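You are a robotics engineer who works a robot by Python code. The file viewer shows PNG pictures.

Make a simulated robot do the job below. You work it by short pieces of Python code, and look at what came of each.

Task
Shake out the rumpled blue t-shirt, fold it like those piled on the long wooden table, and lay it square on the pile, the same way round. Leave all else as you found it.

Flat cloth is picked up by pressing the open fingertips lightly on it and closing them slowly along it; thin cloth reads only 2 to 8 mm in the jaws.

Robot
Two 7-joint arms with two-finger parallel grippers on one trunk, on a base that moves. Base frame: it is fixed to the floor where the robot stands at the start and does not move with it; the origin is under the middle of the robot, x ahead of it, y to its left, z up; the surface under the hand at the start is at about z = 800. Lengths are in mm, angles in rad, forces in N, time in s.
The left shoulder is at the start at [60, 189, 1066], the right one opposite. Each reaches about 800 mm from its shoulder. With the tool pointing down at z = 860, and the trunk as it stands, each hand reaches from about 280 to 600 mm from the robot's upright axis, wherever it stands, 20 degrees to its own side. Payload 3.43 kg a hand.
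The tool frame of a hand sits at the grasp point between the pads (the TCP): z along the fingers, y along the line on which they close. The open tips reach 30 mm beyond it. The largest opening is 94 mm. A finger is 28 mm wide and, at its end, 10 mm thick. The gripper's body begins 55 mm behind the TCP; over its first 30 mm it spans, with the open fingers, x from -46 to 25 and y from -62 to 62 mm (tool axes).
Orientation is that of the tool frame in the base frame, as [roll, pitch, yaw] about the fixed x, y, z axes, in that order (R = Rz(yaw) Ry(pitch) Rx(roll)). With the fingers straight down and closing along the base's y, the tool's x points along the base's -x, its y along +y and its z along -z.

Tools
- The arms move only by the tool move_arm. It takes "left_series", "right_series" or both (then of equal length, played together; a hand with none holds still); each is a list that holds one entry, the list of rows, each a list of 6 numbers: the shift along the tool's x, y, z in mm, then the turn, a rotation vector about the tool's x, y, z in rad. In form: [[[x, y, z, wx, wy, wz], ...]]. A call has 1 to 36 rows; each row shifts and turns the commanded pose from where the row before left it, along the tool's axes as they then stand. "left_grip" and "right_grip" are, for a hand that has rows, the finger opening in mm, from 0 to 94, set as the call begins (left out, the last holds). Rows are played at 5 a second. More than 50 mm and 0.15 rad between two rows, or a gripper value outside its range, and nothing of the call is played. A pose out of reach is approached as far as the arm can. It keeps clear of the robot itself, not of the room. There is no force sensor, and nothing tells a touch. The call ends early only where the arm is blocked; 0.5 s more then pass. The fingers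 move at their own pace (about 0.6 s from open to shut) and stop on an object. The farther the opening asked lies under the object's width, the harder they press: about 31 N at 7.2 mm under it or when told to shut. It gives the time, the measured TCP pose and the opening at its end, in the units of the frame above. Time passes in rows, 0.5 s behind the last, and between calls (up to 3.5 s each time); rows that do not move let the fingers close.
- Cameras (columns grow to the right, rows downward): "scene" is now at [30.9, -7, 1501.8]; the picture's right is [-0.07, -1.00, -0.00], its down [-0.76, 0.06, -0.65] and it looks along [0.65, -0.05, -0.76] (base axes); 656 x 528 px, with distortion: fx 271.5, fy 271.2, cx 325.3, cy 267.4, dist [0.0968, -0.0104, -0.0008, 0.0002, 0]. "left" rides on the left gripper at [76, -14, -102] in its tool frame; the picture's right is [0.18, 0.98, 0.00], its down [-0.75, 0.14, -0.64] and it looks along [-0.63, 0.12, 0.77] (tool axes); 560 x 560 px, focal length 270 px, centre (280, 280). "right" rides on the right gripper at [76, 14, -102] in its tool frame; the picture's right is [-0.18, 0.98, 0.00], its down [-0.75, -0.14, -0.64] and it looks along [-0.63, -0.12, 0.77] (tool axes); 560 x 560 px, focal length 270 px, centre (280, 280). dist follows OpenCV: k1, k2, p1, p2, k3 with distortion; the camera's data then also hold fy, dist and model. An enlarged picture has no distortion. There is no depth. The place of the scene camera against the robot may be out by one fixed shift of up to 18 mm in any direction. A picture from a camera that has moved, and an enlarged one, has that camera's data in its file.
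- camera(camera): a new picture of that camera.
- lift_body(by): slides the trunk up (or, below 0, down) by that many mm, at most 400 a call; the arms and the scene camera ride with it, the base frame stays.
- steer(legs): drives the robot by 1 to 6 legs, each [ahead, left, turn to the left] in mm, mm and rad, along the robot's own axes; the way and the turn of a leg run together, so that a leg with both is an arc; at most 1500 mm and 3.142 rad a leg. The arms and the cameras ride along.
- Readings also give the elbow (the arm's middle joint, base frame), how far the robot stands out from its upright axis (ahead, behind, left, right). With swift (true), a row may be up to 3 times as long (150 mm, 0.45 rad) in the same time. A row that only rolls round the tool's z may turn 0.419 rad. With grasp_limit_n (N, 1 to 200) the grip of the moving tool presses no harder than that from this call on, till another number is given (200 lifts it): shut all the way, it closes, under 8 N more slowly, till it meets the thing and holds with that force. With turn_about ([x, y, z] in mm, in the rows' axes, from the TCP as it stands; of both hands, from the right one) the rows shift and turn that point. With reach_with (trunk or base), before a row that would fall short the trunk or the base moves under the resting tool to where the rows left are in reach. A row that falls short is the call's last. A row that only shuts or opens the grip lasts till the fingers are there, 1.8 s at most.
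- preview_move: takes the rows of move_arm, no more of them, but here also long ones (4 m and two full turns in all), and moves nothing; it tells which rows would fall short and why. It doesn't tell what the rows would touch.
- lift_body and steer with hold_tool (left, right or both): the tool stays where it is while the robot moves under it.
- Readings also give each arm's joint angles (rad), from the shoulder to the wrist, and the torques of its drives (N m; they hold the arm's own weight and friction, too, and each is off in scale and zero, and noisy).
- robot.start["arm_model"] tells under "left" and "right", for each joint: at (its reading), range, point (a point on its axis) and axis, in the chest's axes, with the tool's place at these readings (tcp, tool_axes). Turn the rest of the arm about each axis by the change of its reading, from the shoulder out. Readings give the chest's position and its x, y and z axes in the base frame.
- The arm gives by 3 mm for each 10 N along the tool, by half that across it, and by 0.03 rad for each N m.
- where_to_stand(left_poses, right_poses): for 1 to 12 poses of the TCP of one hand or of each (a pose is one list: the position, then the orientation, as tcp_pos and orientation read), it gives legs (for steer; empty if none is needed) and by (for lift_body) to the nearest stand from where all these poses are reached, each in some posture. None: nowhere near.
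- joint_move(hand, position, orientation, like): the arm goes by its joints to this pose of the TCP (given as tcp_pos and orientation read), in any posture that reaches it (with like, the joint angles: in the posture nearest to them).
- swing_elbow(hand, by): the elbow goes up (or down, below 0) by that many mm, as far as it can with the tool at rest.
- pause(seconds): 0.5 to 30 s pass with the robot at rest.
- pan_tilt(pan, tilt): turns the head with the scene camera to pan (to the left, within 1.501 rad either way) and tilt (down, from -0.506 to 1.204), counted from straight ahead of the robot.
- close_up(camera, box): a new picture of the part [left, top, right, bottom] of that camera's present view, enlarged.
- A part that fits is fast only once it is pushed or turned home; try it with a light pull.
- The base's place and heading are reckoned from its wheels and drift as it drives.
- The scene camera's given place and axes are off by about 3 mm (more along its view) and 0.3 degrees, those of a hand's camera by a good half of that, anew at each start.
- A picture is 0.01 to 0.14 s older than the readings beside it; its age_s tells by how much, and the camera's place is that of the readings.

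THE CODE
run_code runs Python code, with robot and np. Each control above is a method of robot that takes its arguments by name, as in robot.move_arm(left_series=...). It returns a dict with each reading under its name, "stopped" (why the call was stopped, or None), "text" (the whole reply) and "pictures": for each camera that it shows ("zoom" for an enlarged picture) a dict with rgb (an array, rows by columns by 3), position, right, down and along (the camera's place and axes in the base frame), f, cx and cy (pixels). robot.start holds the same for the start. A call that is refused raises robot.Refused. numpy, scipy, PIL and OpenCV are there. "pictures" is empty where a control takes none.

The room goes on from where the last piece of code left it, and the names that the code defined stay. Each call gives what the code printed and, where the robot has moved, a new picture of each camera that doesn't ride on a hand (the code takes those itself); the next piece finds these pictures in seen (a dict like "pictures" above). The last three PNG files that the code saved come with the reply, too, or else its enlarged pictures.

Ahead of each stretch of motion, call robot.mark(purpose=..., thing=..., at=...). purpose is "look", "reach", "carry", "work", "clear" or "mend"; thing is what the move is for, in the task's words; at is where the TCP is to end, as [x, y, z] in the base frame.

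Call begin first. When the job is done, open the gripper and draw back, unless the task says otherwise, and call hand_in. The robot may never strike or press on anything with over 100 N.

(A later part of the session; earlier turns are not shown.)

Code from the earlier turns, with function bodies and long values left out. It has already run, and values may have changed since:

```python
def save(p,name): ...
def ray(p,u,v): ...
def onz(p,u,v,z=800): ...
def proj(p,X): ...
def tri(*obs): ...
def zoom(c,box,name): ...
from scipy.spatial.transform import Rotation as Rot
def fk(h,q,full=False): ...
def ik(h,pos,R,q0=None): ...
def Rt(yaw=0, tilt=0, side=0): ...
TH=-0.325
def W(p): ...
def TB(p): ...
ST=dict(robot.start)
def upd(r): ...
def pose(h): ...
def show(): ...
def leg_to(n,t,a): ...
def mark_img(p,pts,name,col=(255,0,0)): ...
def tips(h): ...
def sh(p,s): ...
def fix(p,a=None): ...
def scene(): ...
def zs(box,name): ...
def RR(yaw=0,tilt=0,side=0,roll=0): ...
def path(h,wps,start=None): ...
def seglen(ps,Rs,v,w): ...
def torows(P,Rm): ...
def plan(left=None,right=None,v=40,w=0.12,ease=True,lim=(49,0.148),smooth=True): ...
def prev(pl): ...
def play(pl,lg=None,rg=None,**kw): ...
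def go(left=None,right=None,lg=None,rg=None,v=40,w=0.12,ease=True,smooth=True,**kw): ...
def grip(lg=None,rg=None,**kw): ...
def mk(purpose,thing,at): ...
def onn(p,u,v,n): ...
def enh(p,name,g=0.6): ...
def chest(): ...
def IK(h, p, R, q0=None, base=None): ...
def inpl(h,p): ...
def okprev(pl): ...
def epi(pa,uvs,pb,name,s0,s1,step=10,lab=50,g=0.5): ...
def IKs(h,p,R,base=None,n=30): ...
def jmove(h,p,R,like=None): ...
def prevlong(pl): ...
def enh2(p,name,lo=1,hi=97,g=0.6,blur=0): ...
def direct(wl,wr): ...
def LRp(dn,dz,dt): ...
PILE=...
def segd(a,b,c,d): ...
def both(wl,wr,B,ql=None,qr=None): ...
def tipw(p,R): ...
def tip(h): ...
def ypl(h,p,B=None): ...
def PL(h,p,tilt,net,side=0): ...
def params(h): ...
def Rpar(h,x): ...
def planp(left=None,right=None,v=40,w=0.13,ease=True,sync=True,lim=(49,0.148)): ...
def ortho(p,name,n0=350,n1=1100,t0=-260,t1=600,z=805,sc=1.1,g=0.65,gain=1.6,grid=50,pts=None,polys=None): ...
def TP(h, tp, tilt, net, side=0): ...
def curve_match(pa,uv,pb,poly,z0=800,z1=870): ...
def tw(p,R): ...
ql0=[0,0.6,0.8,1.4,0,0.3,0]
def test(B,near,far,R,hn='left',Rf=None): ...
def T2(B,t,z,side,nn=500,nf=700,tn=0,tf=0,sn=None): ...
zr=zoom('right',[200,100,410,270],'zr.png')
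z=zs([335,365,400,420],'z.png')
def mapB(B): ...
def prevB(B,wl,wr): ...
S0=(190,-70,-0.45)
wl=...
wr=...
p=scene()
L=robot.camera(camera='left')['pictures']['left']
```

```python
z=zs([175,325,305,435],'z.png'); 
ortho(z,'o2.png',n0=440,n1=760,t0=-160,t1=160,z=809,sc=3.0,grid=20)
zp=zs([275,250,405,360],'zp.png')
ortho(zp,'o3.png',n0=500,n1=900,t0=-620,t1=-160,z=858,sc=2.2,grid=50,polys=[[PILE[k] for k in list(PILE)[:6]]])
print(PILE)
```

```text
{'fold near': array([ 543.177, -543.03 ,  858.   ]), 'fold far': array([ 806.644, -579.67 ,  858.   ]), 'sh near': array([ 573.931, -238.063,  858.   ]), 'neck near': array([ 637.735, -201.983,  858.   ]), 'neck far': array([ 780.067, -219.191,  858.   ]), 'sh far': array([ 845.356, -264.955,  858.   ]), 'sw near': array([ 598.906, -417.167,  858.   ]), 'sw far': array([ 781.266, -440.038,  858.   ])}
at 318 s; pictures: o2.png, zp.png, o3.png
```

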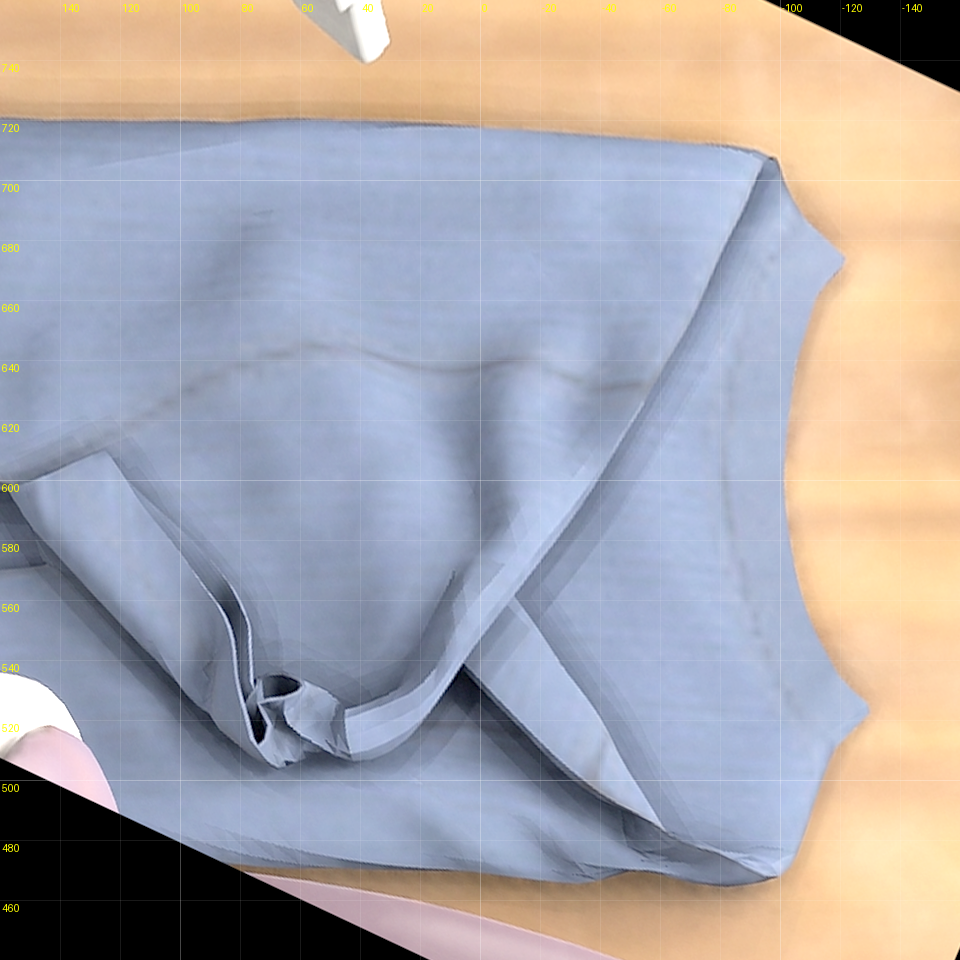

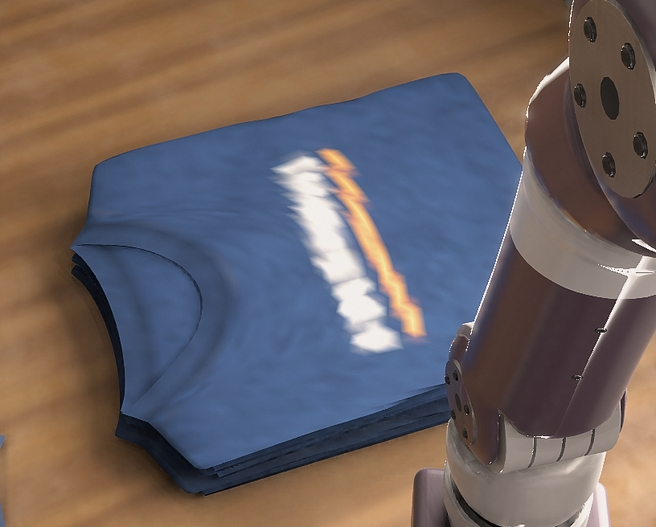

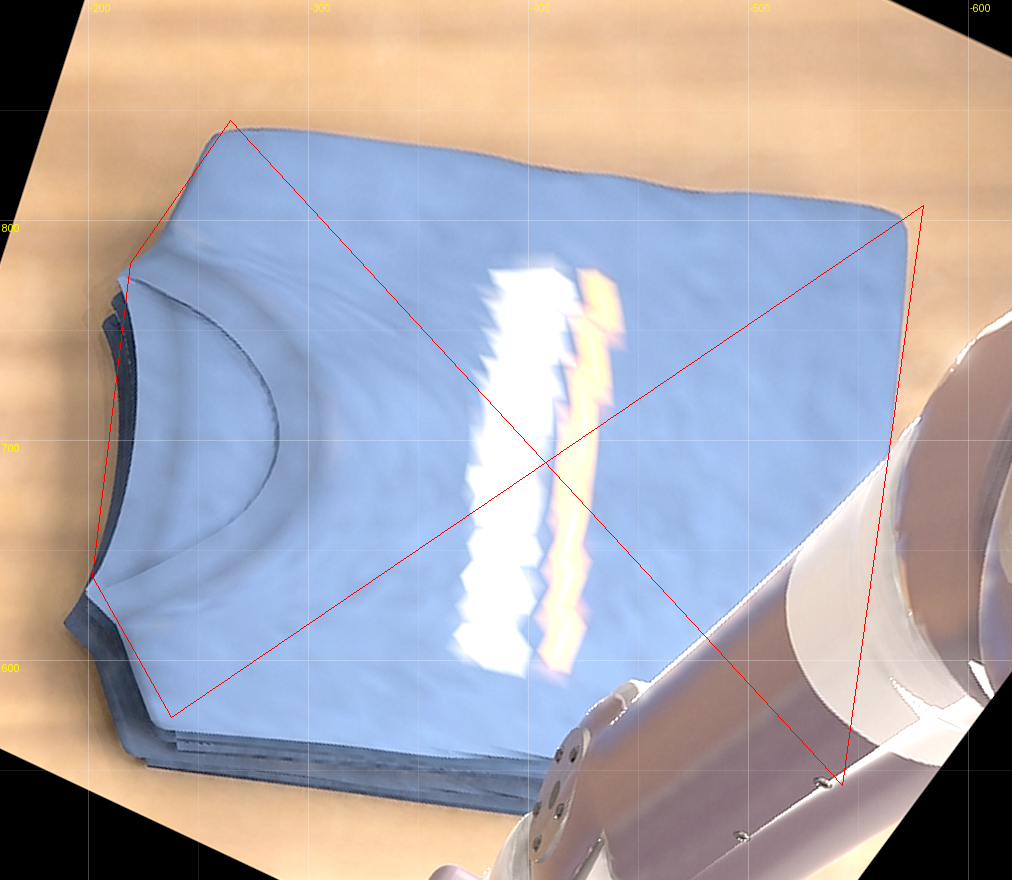

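```python
pl=planp(left=[[692,-75,900,0,0,0.1],[694,-85,860,0,0,0],[694,-85,831.5,0,0,0]],
         right=[[478,-110,905,0,0,-0.05],[487,-85,860,0,0,0],[487,-85,831.5,0,0,0]],v=42,w=0.14)
if okprev(pl):
    mk('reach','shoulders of the blue t-shirt',[694,-85,831.5])
    play(pl,lg=62,rg=62); show()
    L=robot.camera(camera='left')['pictures']['left']; enh(L,'l.png',0.8)
    R_=robot.camera(camera='right')['pictures']['right']; enh(R_,'r.png',0.8)
```

```text
10 rows: every row is in reach
left [694.2 -85.2 834.1] z [ 0.    0.01 -1.  ] y [0.   1.   0.01] w 62.3 q [ 0.05  0.94  0.74  1.14 -0.02  0.33  0.41]
right [485.4 -84.6 836. ] z [ 0. -0. -1.] y [-0.  1. -0.] w 61.8 q [-0.97  0.89  0.74  1.27  0.    0.23  0.52]
base [189.4 -80.    0. ] -0.44 chest z 1242.1 t 319.9
at 320 s; pictures: scene, l.png, r.png
```

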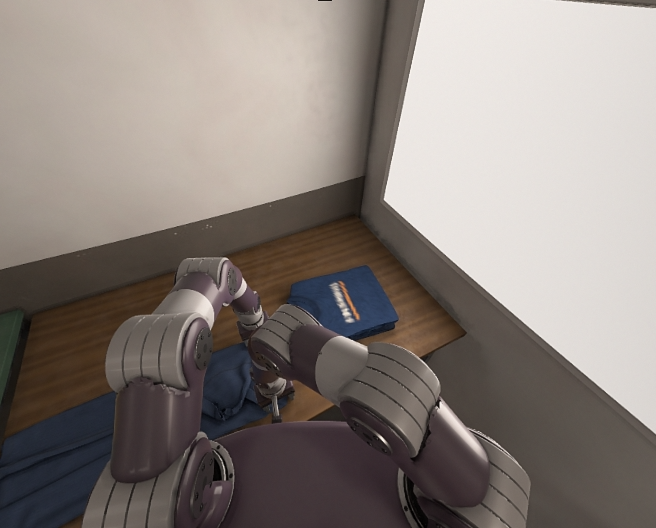

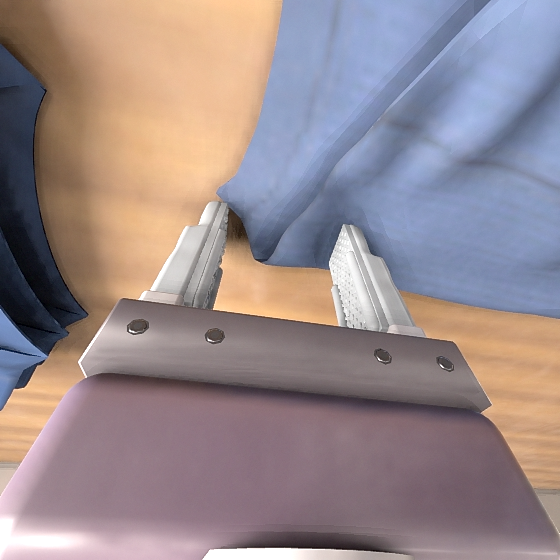

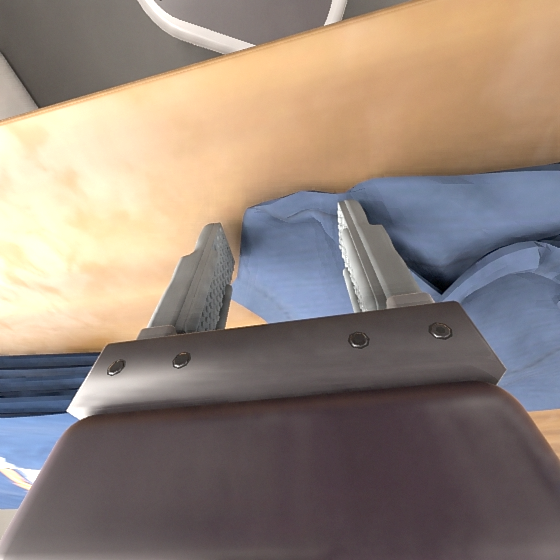

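```python
mk('work','blue t-shirt',[694,-110,890])
grip(lg=0,rg=0,grasp_limit_n=28); show()
L=robot.camera(camera='left')['pictures']['left']; enh(L,'l.png',0.8)
R_=robot.camera(camera='right')['pictures']['right']; enh(R_,'r.png',0.8)
```

```text
left [693.5 -84.8 833.8] z [ 0. -0. -1.] y [ 0.01  1.   -0.  ] w 6.0 q [0.05 0.94 0.74 1.14 0.   0.32 0.38]
right [487.1 -82.  836.8] z [ 0.  0. -1.] y [-0.  1.  0.] w 6.5 q [-0.97  0.89  0.74  1.28  0.02  0.22  0.51]
base [189.5 -80.    0. ] -0.44 chest z 1241.6 t 325.1
at 325 s; pictures: scene, l.png, r.png
```

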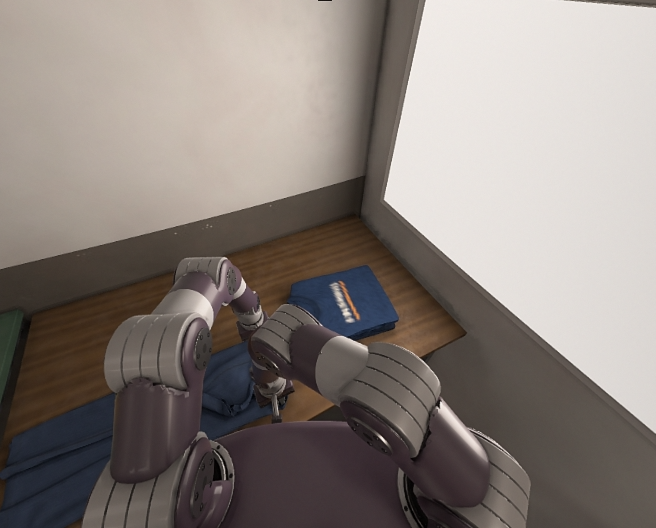

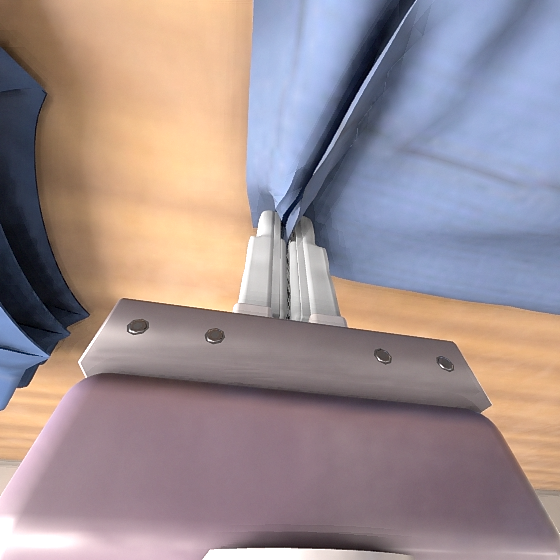

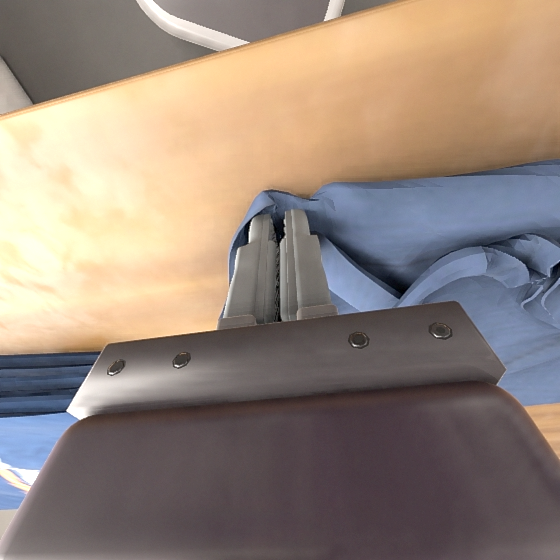

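```python
pl=planp(left=[[695,-95,865,0,0,0],[696,-140,915,0,0,0]],right=[[486,-95,865,0,0,0],[485,-140,915,0,0,0]],v=28)
if okprev(pl):
    mk('work','blue t-shirt',[696,-140,915])
    play(pl,lg=0,rg=0,grasp_limit_n=200); show()
    L=robot.camera(camera='left')['pictures']['left']; enh(L,'l.png',0.8)
    R_=robot.camera(camera='right')['pictures']['right']; enh(R_,'r.png',0.8)
    p=scene(); ortho(p,'o.png',n0=380,n1=950,t0=-620,t1=620,z=808,sc=1.0)
```

```text
5 rows: every row is in reach
left [ 694.6 -138.7  912. ] z [-0.01 -0.   -1.  ] y [-0.  1. -0.] w 5.5 q [-0.07  0.76  0.68  1.22  0.    0.48  0.51]
right [ 485.  -140.2  910.6] z [-0.01 -0.   -1.  ] y [ 0.01  1.   -0.  ] w 2.1 q [-0.84  0.59  0.78  1.53 -0.02  0.24  0.42]
base [189.5 -80.    0. ] -0.44 chest z 1241.4 t 326.6
at 327 s; pictures: scene, l.png, r.png, o.png
```

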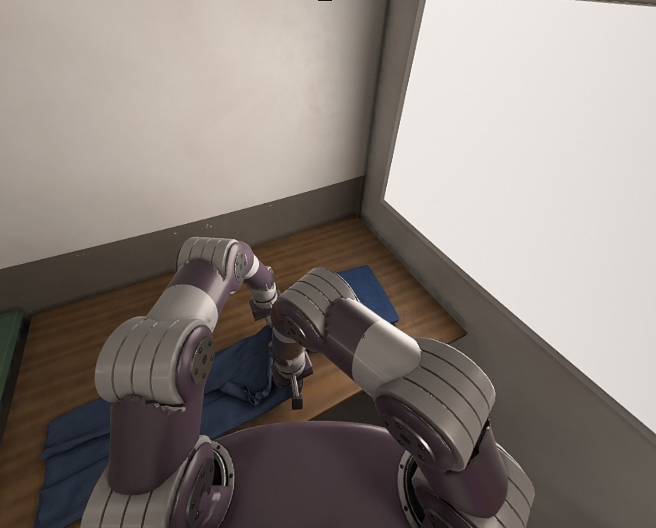

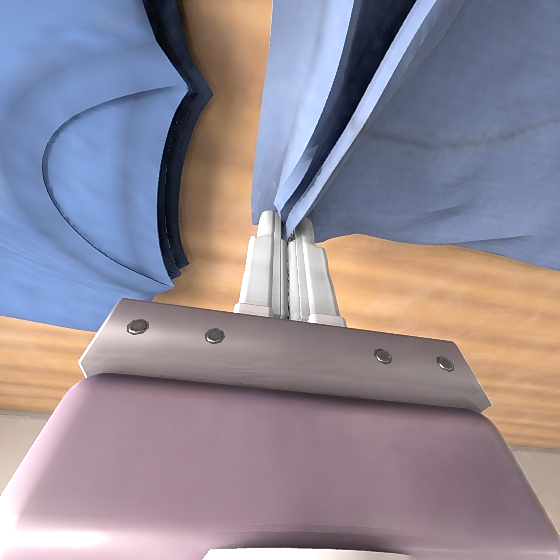

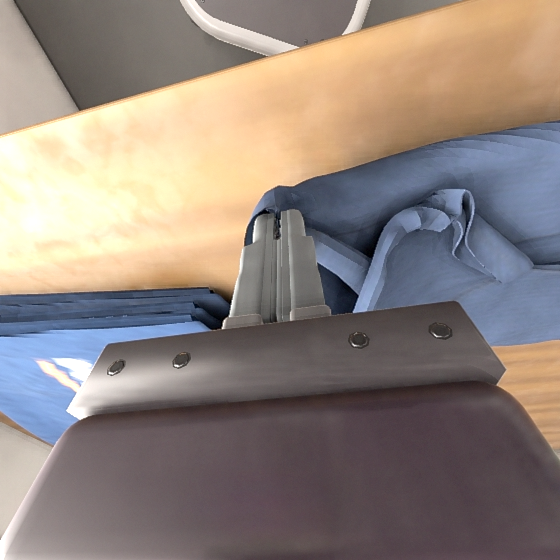

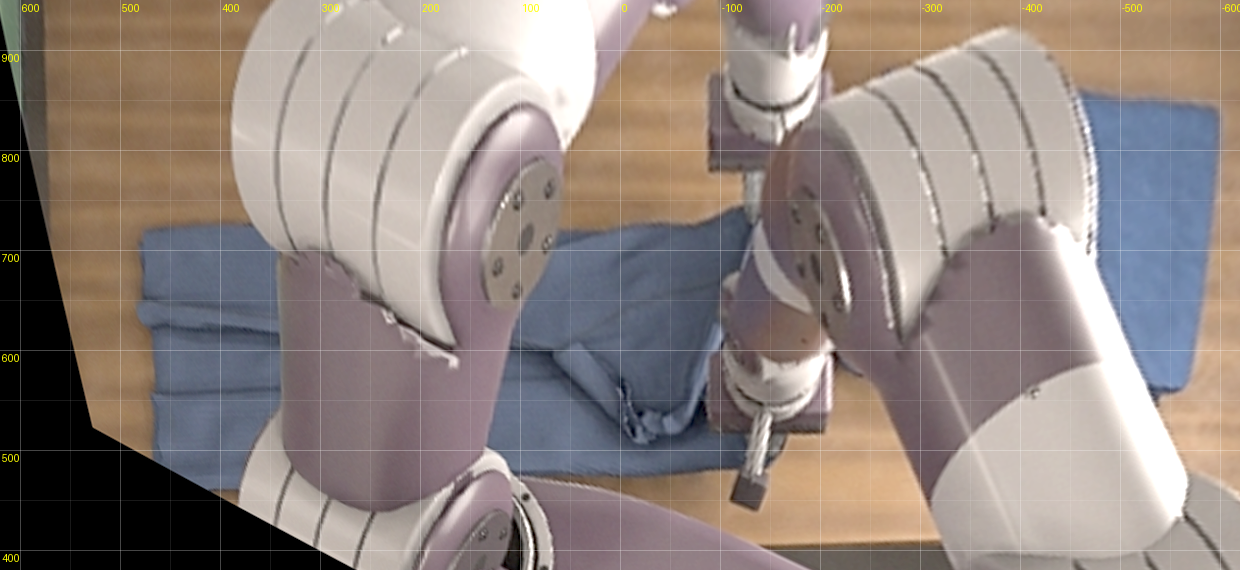

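```python
pl=planp(left=[[696,-210,950,0,0,0],[696,-288,962,0.05,0,0]],right=[[485,-210,950,0,0,0],[485,-288,962,0,0,0]],v=34)
if okprev(pl):
    mk('work','blue t-shirt',[696,-288,962])
    play(pl,lg=0,rg=0); show()
    L=robot.camera(camera='left')['pictures']['left']; enh(L,'l.png',0.8)
    R_=robot.camera(camera='right')['pictures']['right']; enh(R_,'r.png',0.8)
    p=scene(); ortho(p,'o.png',n0=380,n1=950,t0=-620,t1=620,z=808,sc=1.0)
```

```text
6 rows: every row is in reach
left [ 698.8 -288.5  962.6] z [ 0.04 -0.03 -1.  ] y [-0.    1.   -0.03] w 4.6 q [-0.32  0.92  0.46  0.97 -0.01  0.74  0.77]
right [ 486.1 -290.   963. ] z [ 0.   -0.01 -1.  ] y [-0.01  1.   -0.01] w 2.1 q [-0.4   0.38  0.78  1.72 -0.03  0.26 -0.02]
base [189.4 -80.    0. ] -0.44 chest z 1240.5 t 328.8
at 329 s; pictures: scene, l.png, r.png, o.png
```

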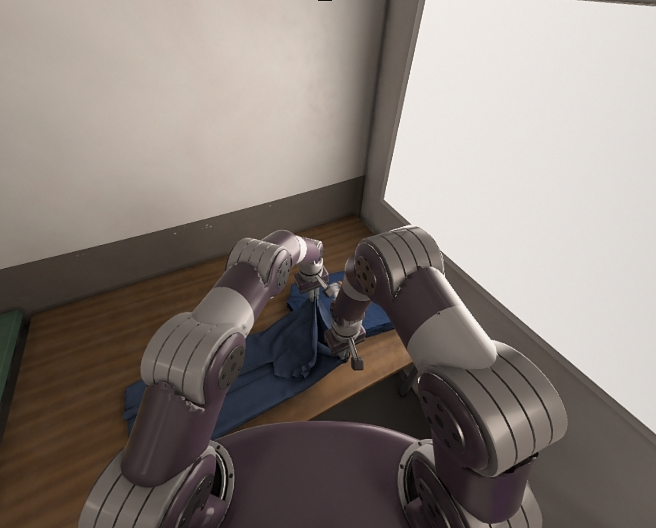

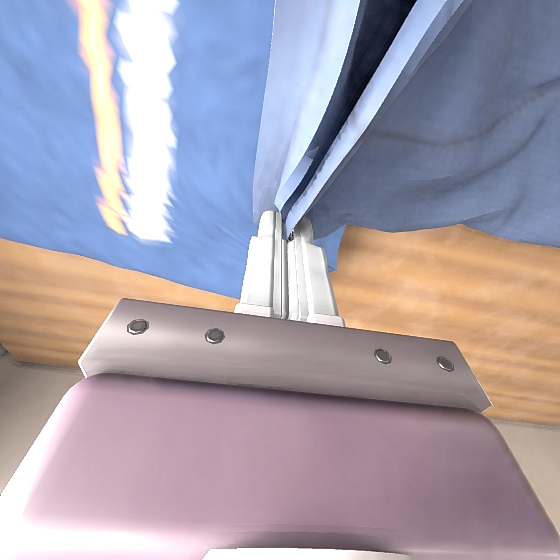

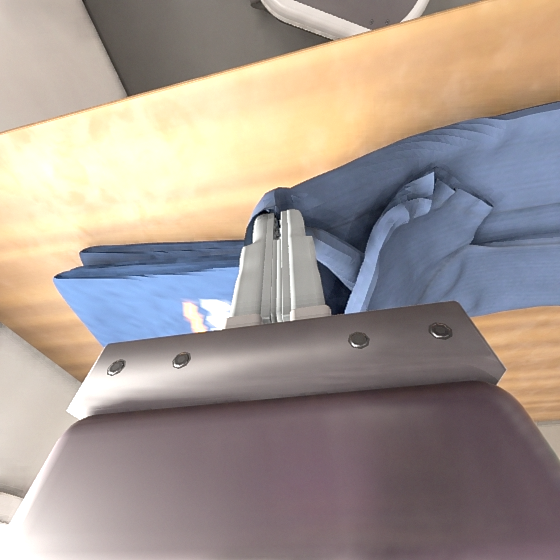

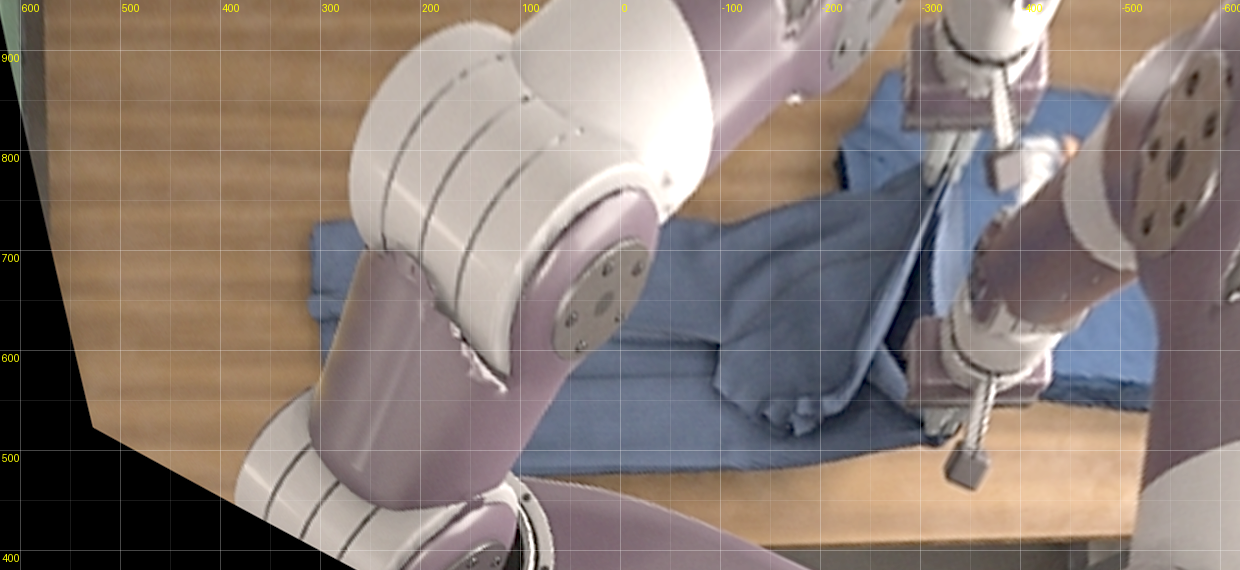

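```python
mk('work','blue t-shirt',[698,100,962])
upd(robot.steer(legs=[leg_to(190,310,-0.44)])); show()
L=robot.camera(camera='left')['pictures']['left']; enh(L,'l.png',0.8)
R_=robot.camera(camera='right')['pictures']['right']; enh(R_,'r.png',0.8)
p=scene(); ortho(p,'o.png',n0=380,n1=950,t0=-620,t1=620,z=808,sc=1.0)
```

```text
left [699.9 103.3 962.3] z [ 0.04 -0.03 -1.  ] y [-0.01  1.   -0.03] w 4.5 q [-0.32  0.92  0.47  0.97 -0.01  0.73  0.77]
right [485.7 101.2 963.6] z [ 0.   -0.01 -1.  ] y [-0.01  1.   -0.01] w 2.1 q [-0.4   0.37  0.78  1.72 -0.03  0.26 -0.01]
base [189.7 312.4   0. ] -0.43 chest z 1241.9 t 331.7
at 332 s; pictures: scene, l.png, r.png, o.png
```

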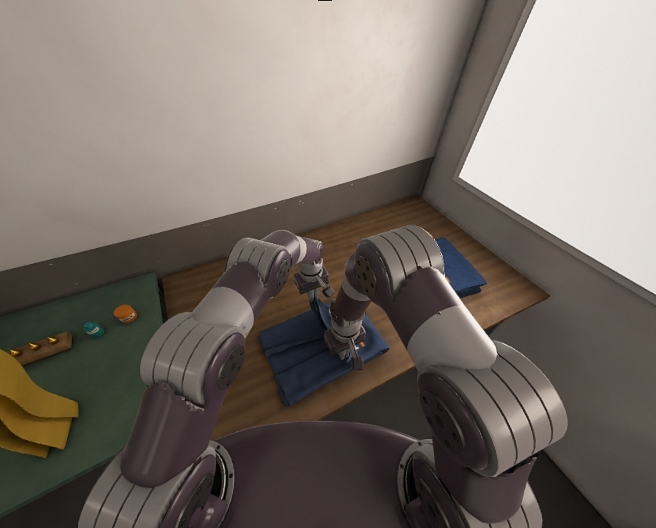

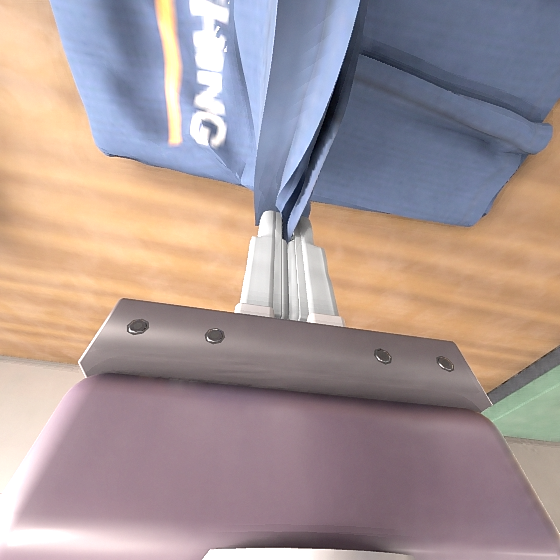

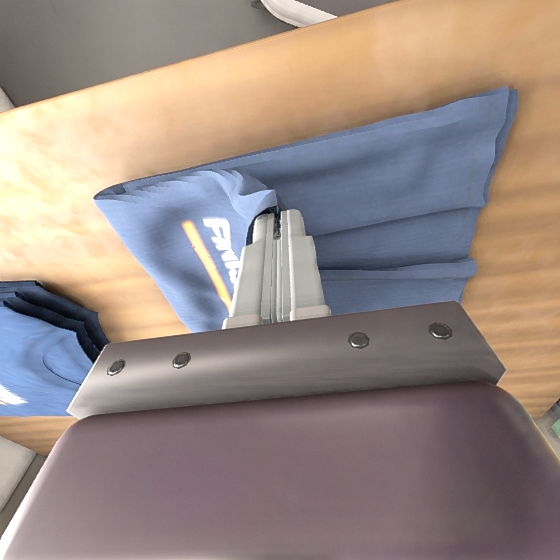

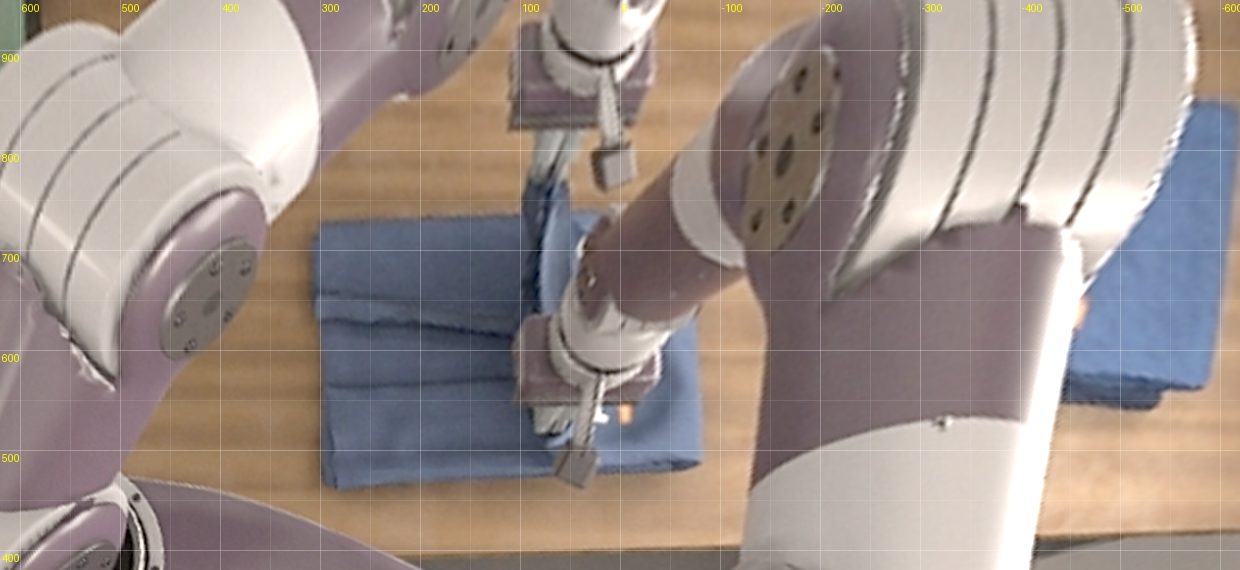

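```python
ortho(L,'o1.png',n0=430,n1=800,t0=-130,t1=350,z=815,sc=2.0,g=1,gain=1)
ortho(R_,'o2.png',n0=430,n1=800,t0=-130,t1=350,z=815,sc=2.0,g=1,gain=1)
z=zs([250,290,400,412],'z.png'); ortho(z,'o3.png',n0=430,n1=800,t0=-130,t1=350,z=812,sc=2.0)
```

```text
at 332 s; pictures: o2.png, z.png, o3.png
```

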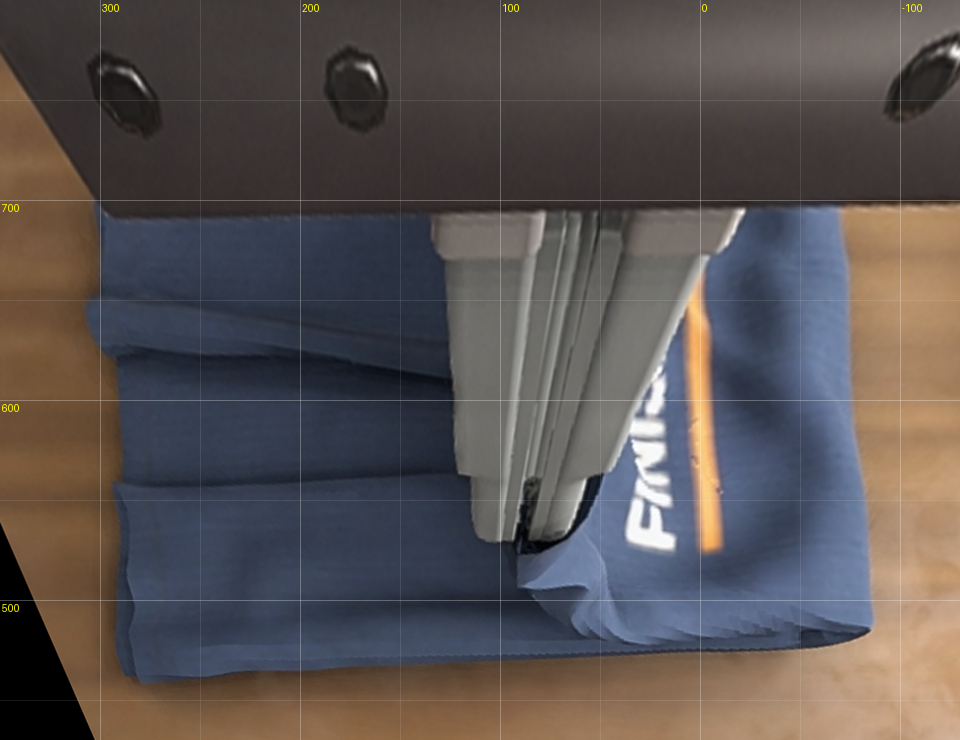

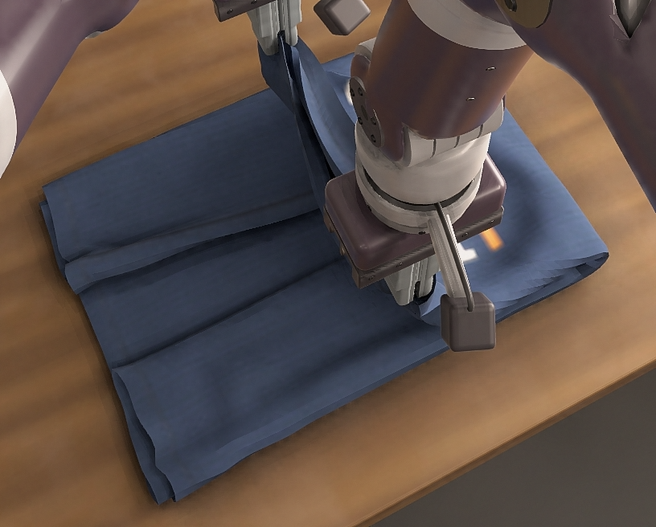

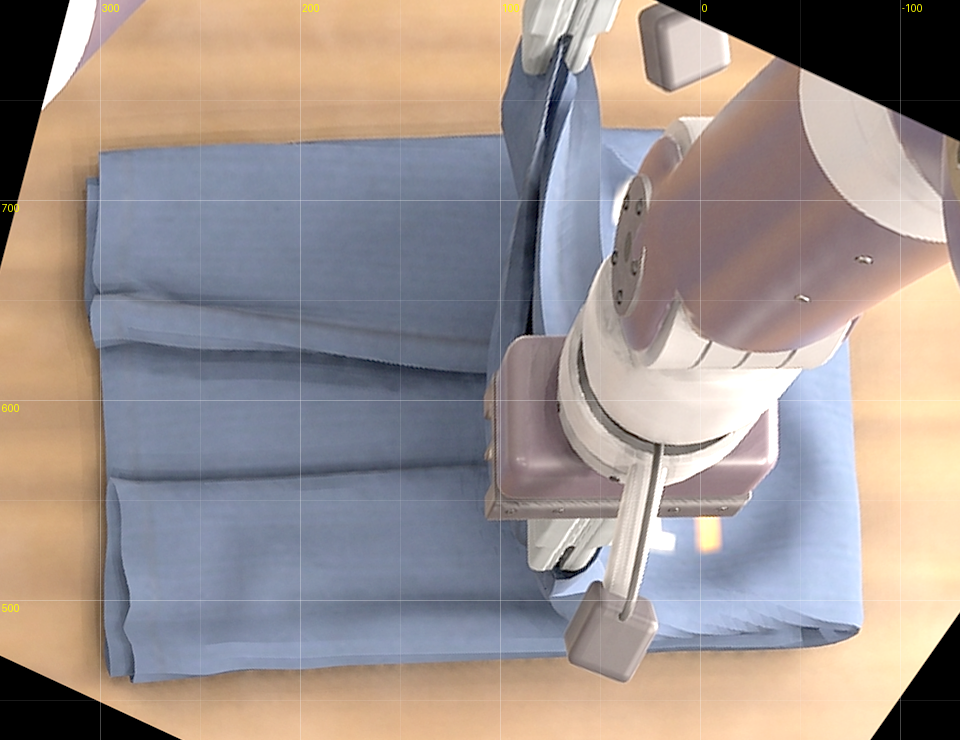

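```python
wl=[tw([700,175,905],RR(0.02,0,-0.38)),tw([699,243,838],RR(0.04,0,-0.78))]
wr=[tw([487,170,905],RR(0.02,0.03,-0.38)),tw([488,234,838],RR(0.04,0.1,-0.72))]
pl=plan(left=wl,right=wr,v=30,w=0.11)
if okprev(pl):
    mk('work','blue t-shirt',wl[-1][0])
    play(pl,lg=0,rg=0); show()
    L=robot.camera(camera='left')['pictures']['left']; enh(L,'l.png',0.8)
    R_=robot.camera(camera='right')['pictures']['right']; enh(R_,'r.png',0.8)
    p=scene(); ortho(p,'o.png',n0=400,n1=850,t0=-200,t1=450,z=820,sc=1.6)
```

```text
9 rows: every row is in reach
left [699.6 264.4 859.6] z [ 0.02 -0.7  -0.71] y [-0.03  0.71 -0.7 ] w 4.3 q [ 0.3   0.8   1.25  0.71  1.35  0.79 -1.02]
right [485.7 253.7 861.6] z [ 0.11 -0.65 -0.75] y [ 0.03  0.75 -0.66] w 1.8 q [-1.18  0.98  0.81  1.   -0.75  0.96  1.37]
base [189.7 312.3   0. ] -0.43 chest z 1237.5 t 333.9
at 334 s; pictures: scene, l.png, r.png, o.png
```

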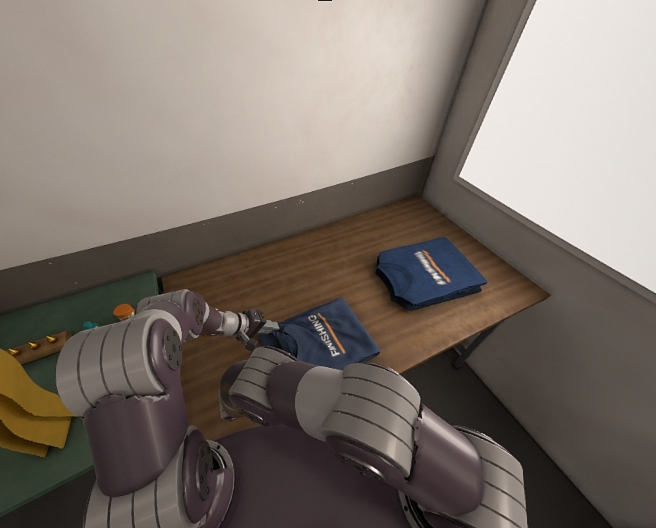

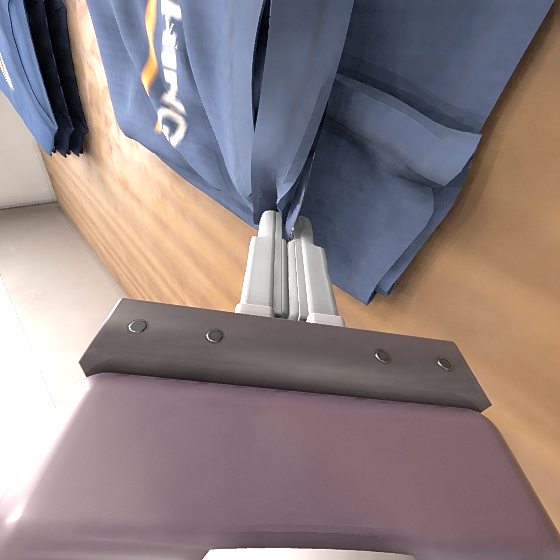

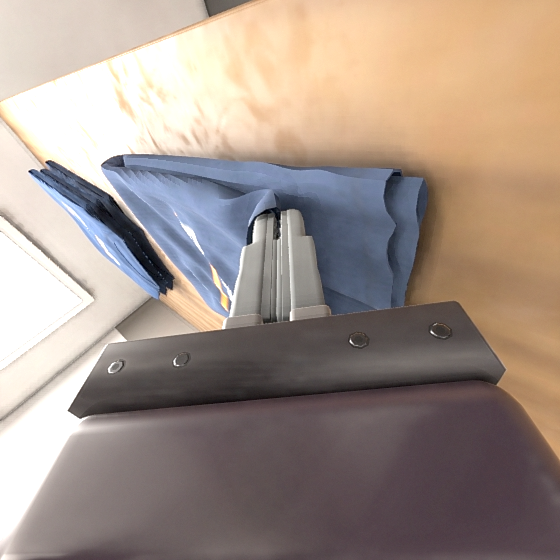

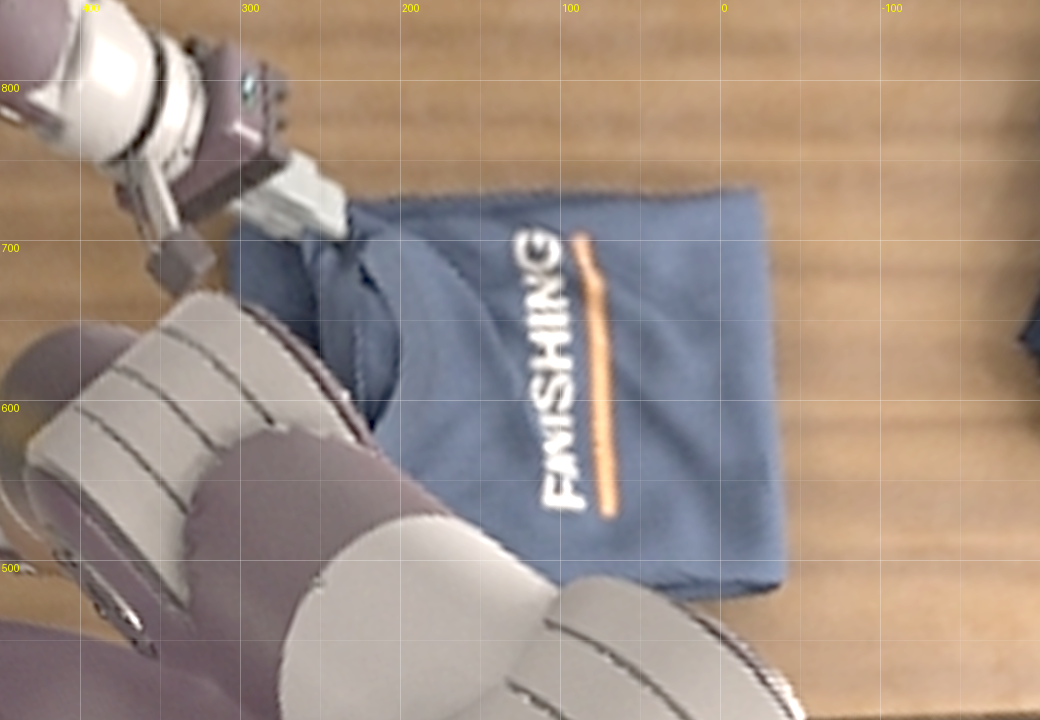

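```python
wl=[tw([698,278,832],RR(0.04,0,-0.85))]
for tl,sd in [(0.2,-0.72),(0.26,-0.72),(0.26,-0.62)]:
    wr=[tw([486,273,832],RR(0.04,tl,sd))]
    pl=plan(left=wl,right=wr,v=16,w=0.08)
    ok=okprev(pl)
    if ok: break
if ok:
    mk('work','blue t-shirt',wl[-1][0])
    play(pl,lg=0,rg=0); show()
    L=robot.camera(camera='left')['pictures']['left']; enh(L,'l.png',0.8)
    R_=robot.camera(camera='right')['pictures']['right']; enh(R_,'r.png',0.8)
    z=zs([240,285,400,400],'z.png'); ortho(z,'o.png',n0=400,n1=850,t0=-200,t1=450,z=830,sc=1.6)
```

```text
4 rows: right hand would fall short: row 2, 3, 4 (row 2: the arm would meet the robot's body; short by 7.0 mm and 0.017 rad; the last pose is in reach with the trunk moved by -550.0 mm; with reach_with the robot looks for a place from which the rows are in reach)
4 rows: right hand would fall short: row 1, 2, 3, 4 (row 1: the arm would meet the robot's body; short by 4.0 mm and 0.017 rad; the last pose is in reach with the trunk moved by -550.0 mm; with reach_with the robot looks for a place from which the rows are in reach)
4 rows: right hand would fall short: row 2, 3, 4 (row 2: the arm would meet the robot's body; short by 6.0 mm and 0.035 rad; the last pose is in reach with the trunk moved by -500.0 mm; with reach_with the robot looks for a place from which the rows are in reach)
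at 334 s; pictures: scene
```

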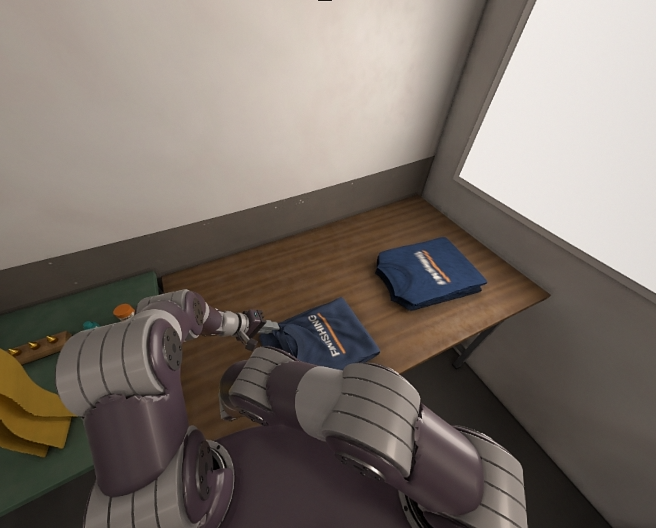

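```python
for tl,sd in [(0.1,-0.68),(0.1,-0.62),(0.08,-0.56),(0.05,-0.5)]:
    wr=[tw([487,273,833],RR(0.04,tl,sd))]
    pl=plan(left=wl,right=wr,v=16,w=0.08)
    ok=okprev(pl)
    if ok: break
print(tl,sd)
if ok:
    mk('work','blue t-shirt',wl[-1][0])
    play(pl,lg=0,rg=0); show()
    L=robot.camera(camera='left')['pictures']['left']; enh(L,'l.png',0.8)
    R_=robot.camera(camera='right')['pictures']['right']; enh(R_,'r.png',0.8)
    z=zs([240,285,400,400],'z.png'); ortho(z,'o.png',n0=400,n1=850,t0=-200,t1=450,z=830,sc=1.6)
```

```text
4 rows: right hand would fall short: row 3, 4 (row 3: the arm would meet the robot's body; short by 6.0 mm and 0.0 rad; the last pose is in reach with the trunk moved by -100.0 mm; with reach_with the robot looks for a place from which the rows are in reach)
4 rows: every row is in reach
0.1 -0.62
left [694.9 301.4 851.3] z [ 0.04 -0.75 -0.66] y [-0.03  0.66 -0.75] w 4.3 q [ 0.43  0.89  1.25  0.64  1.33  0.88 -1.11]
right [485.  291.2 855.2] z [ 0.1  -0.58 -0.81] y [ 0.02  0.81 -0.58] w 2.1 q [-1.21  1.08  0.64  1.06 -0.68  0.88  1.35]
base [189.7 312.3   0. ] -0.43 chest z 1245.1 t 336.7
at 337 s; pictures: scene, r.png, z.png, o.png
```

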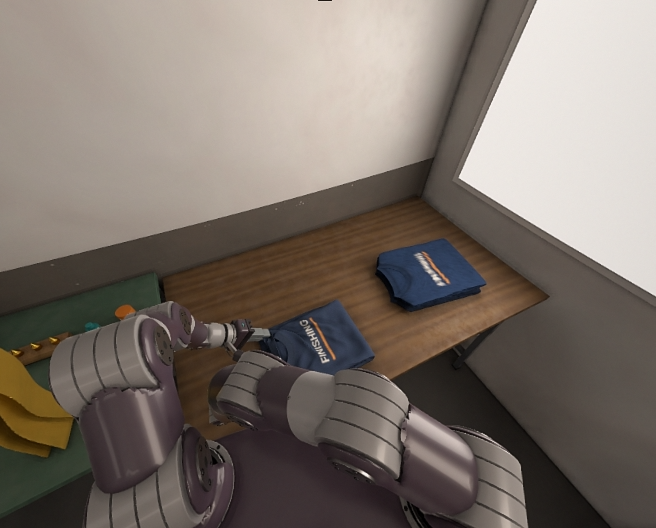

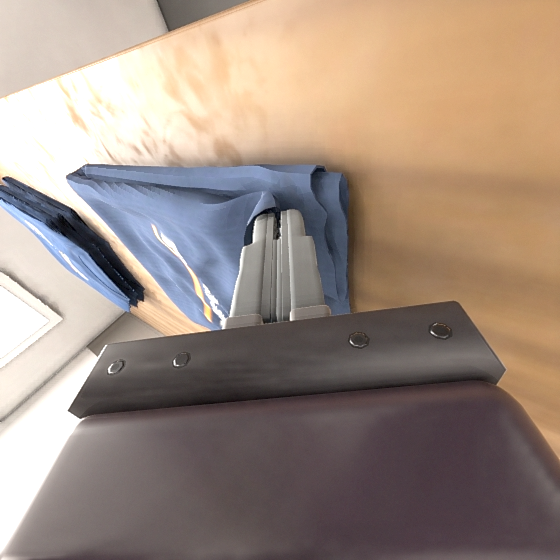

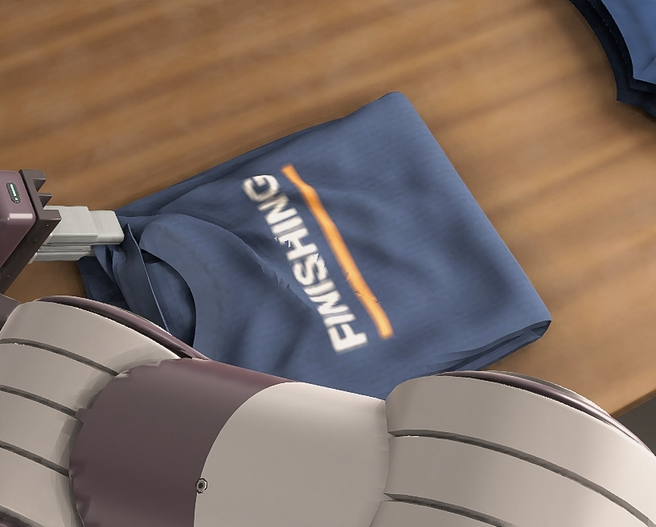

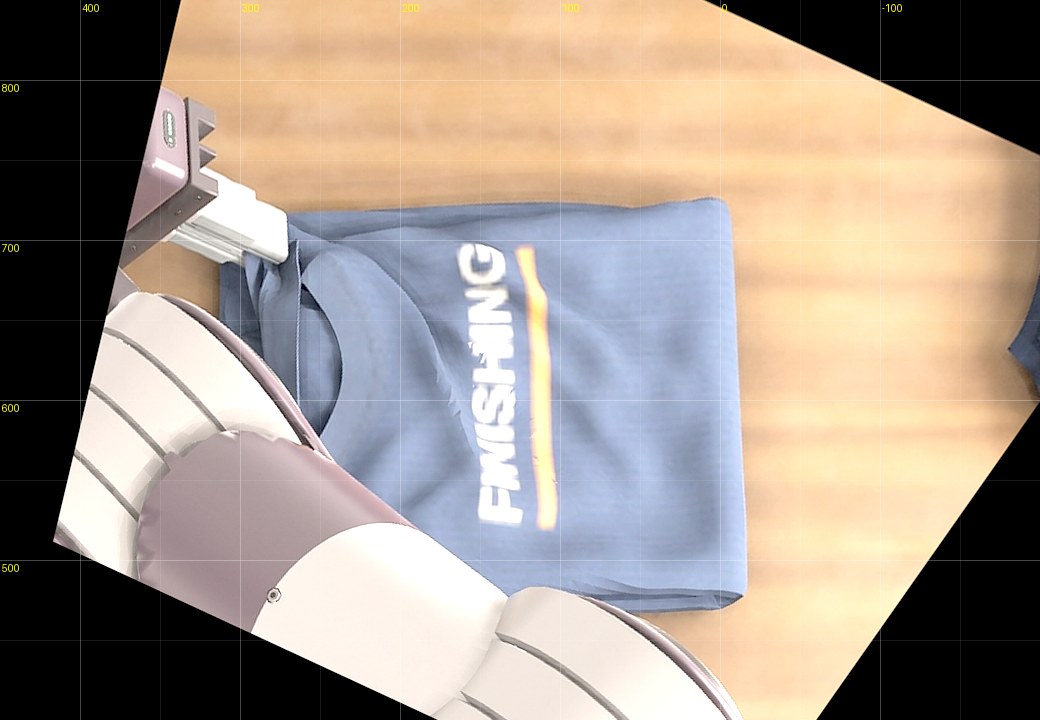

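```python
wl=[([696,322,872],RR(0.04,0,-0.8)),([700,300,930],RR(0.04,0,-0.4)),([705,250,975],RR(0.04,0,-0.05))]
wr=[([492,300,878],RR(0.04,0.03,-0.52)),([500,280,930],RR(0.04,0,-0.25)),([505,230,975],RR(0.04,-0.03,0))]
pl=plan(left=wl,right=wr,v=35,w=0.13)
if okprev(pl):
    mk('clear','blue t-shirt',wl[-1][0])
    grip(lg=24,rg=24)
    play(pl); show()
    L=robot.camera(camera='left')['pictures']['left']; enh(L,'l.png',0.8)
    R_=robot.camera(camera='right')['pictures']['right']; enh(R_,'r.png',0.8)
    z=zs([240,285,400,400],'z.png'); ortho(z,'o.png',n0=400,n1=850,t0=-200,t1=450,z=830,sc=1.6)
```

```text
8 rows: every row is in reach
left [703.2 248.6 975.9] z [ 0.   -0.05 -1.  ] y [-0.04  1.   -0.05] w 24.3 q [-0.05  0.58  0.72  1.26  0.08  0.56  0.45]
right [505.4 231.1 976.9] z [-0.03  0.   -1.  ] y [-0.04  1.    0.  ] w 24.3 q [-0.76  0.48  0.65  1.62  0.02  0.4   0.26]
base [189.7 312.3   0. ] -0.43 chest z 1245.9 t 343.9
at 344 s; pictures: scene, r.png, z.png, o.png
```

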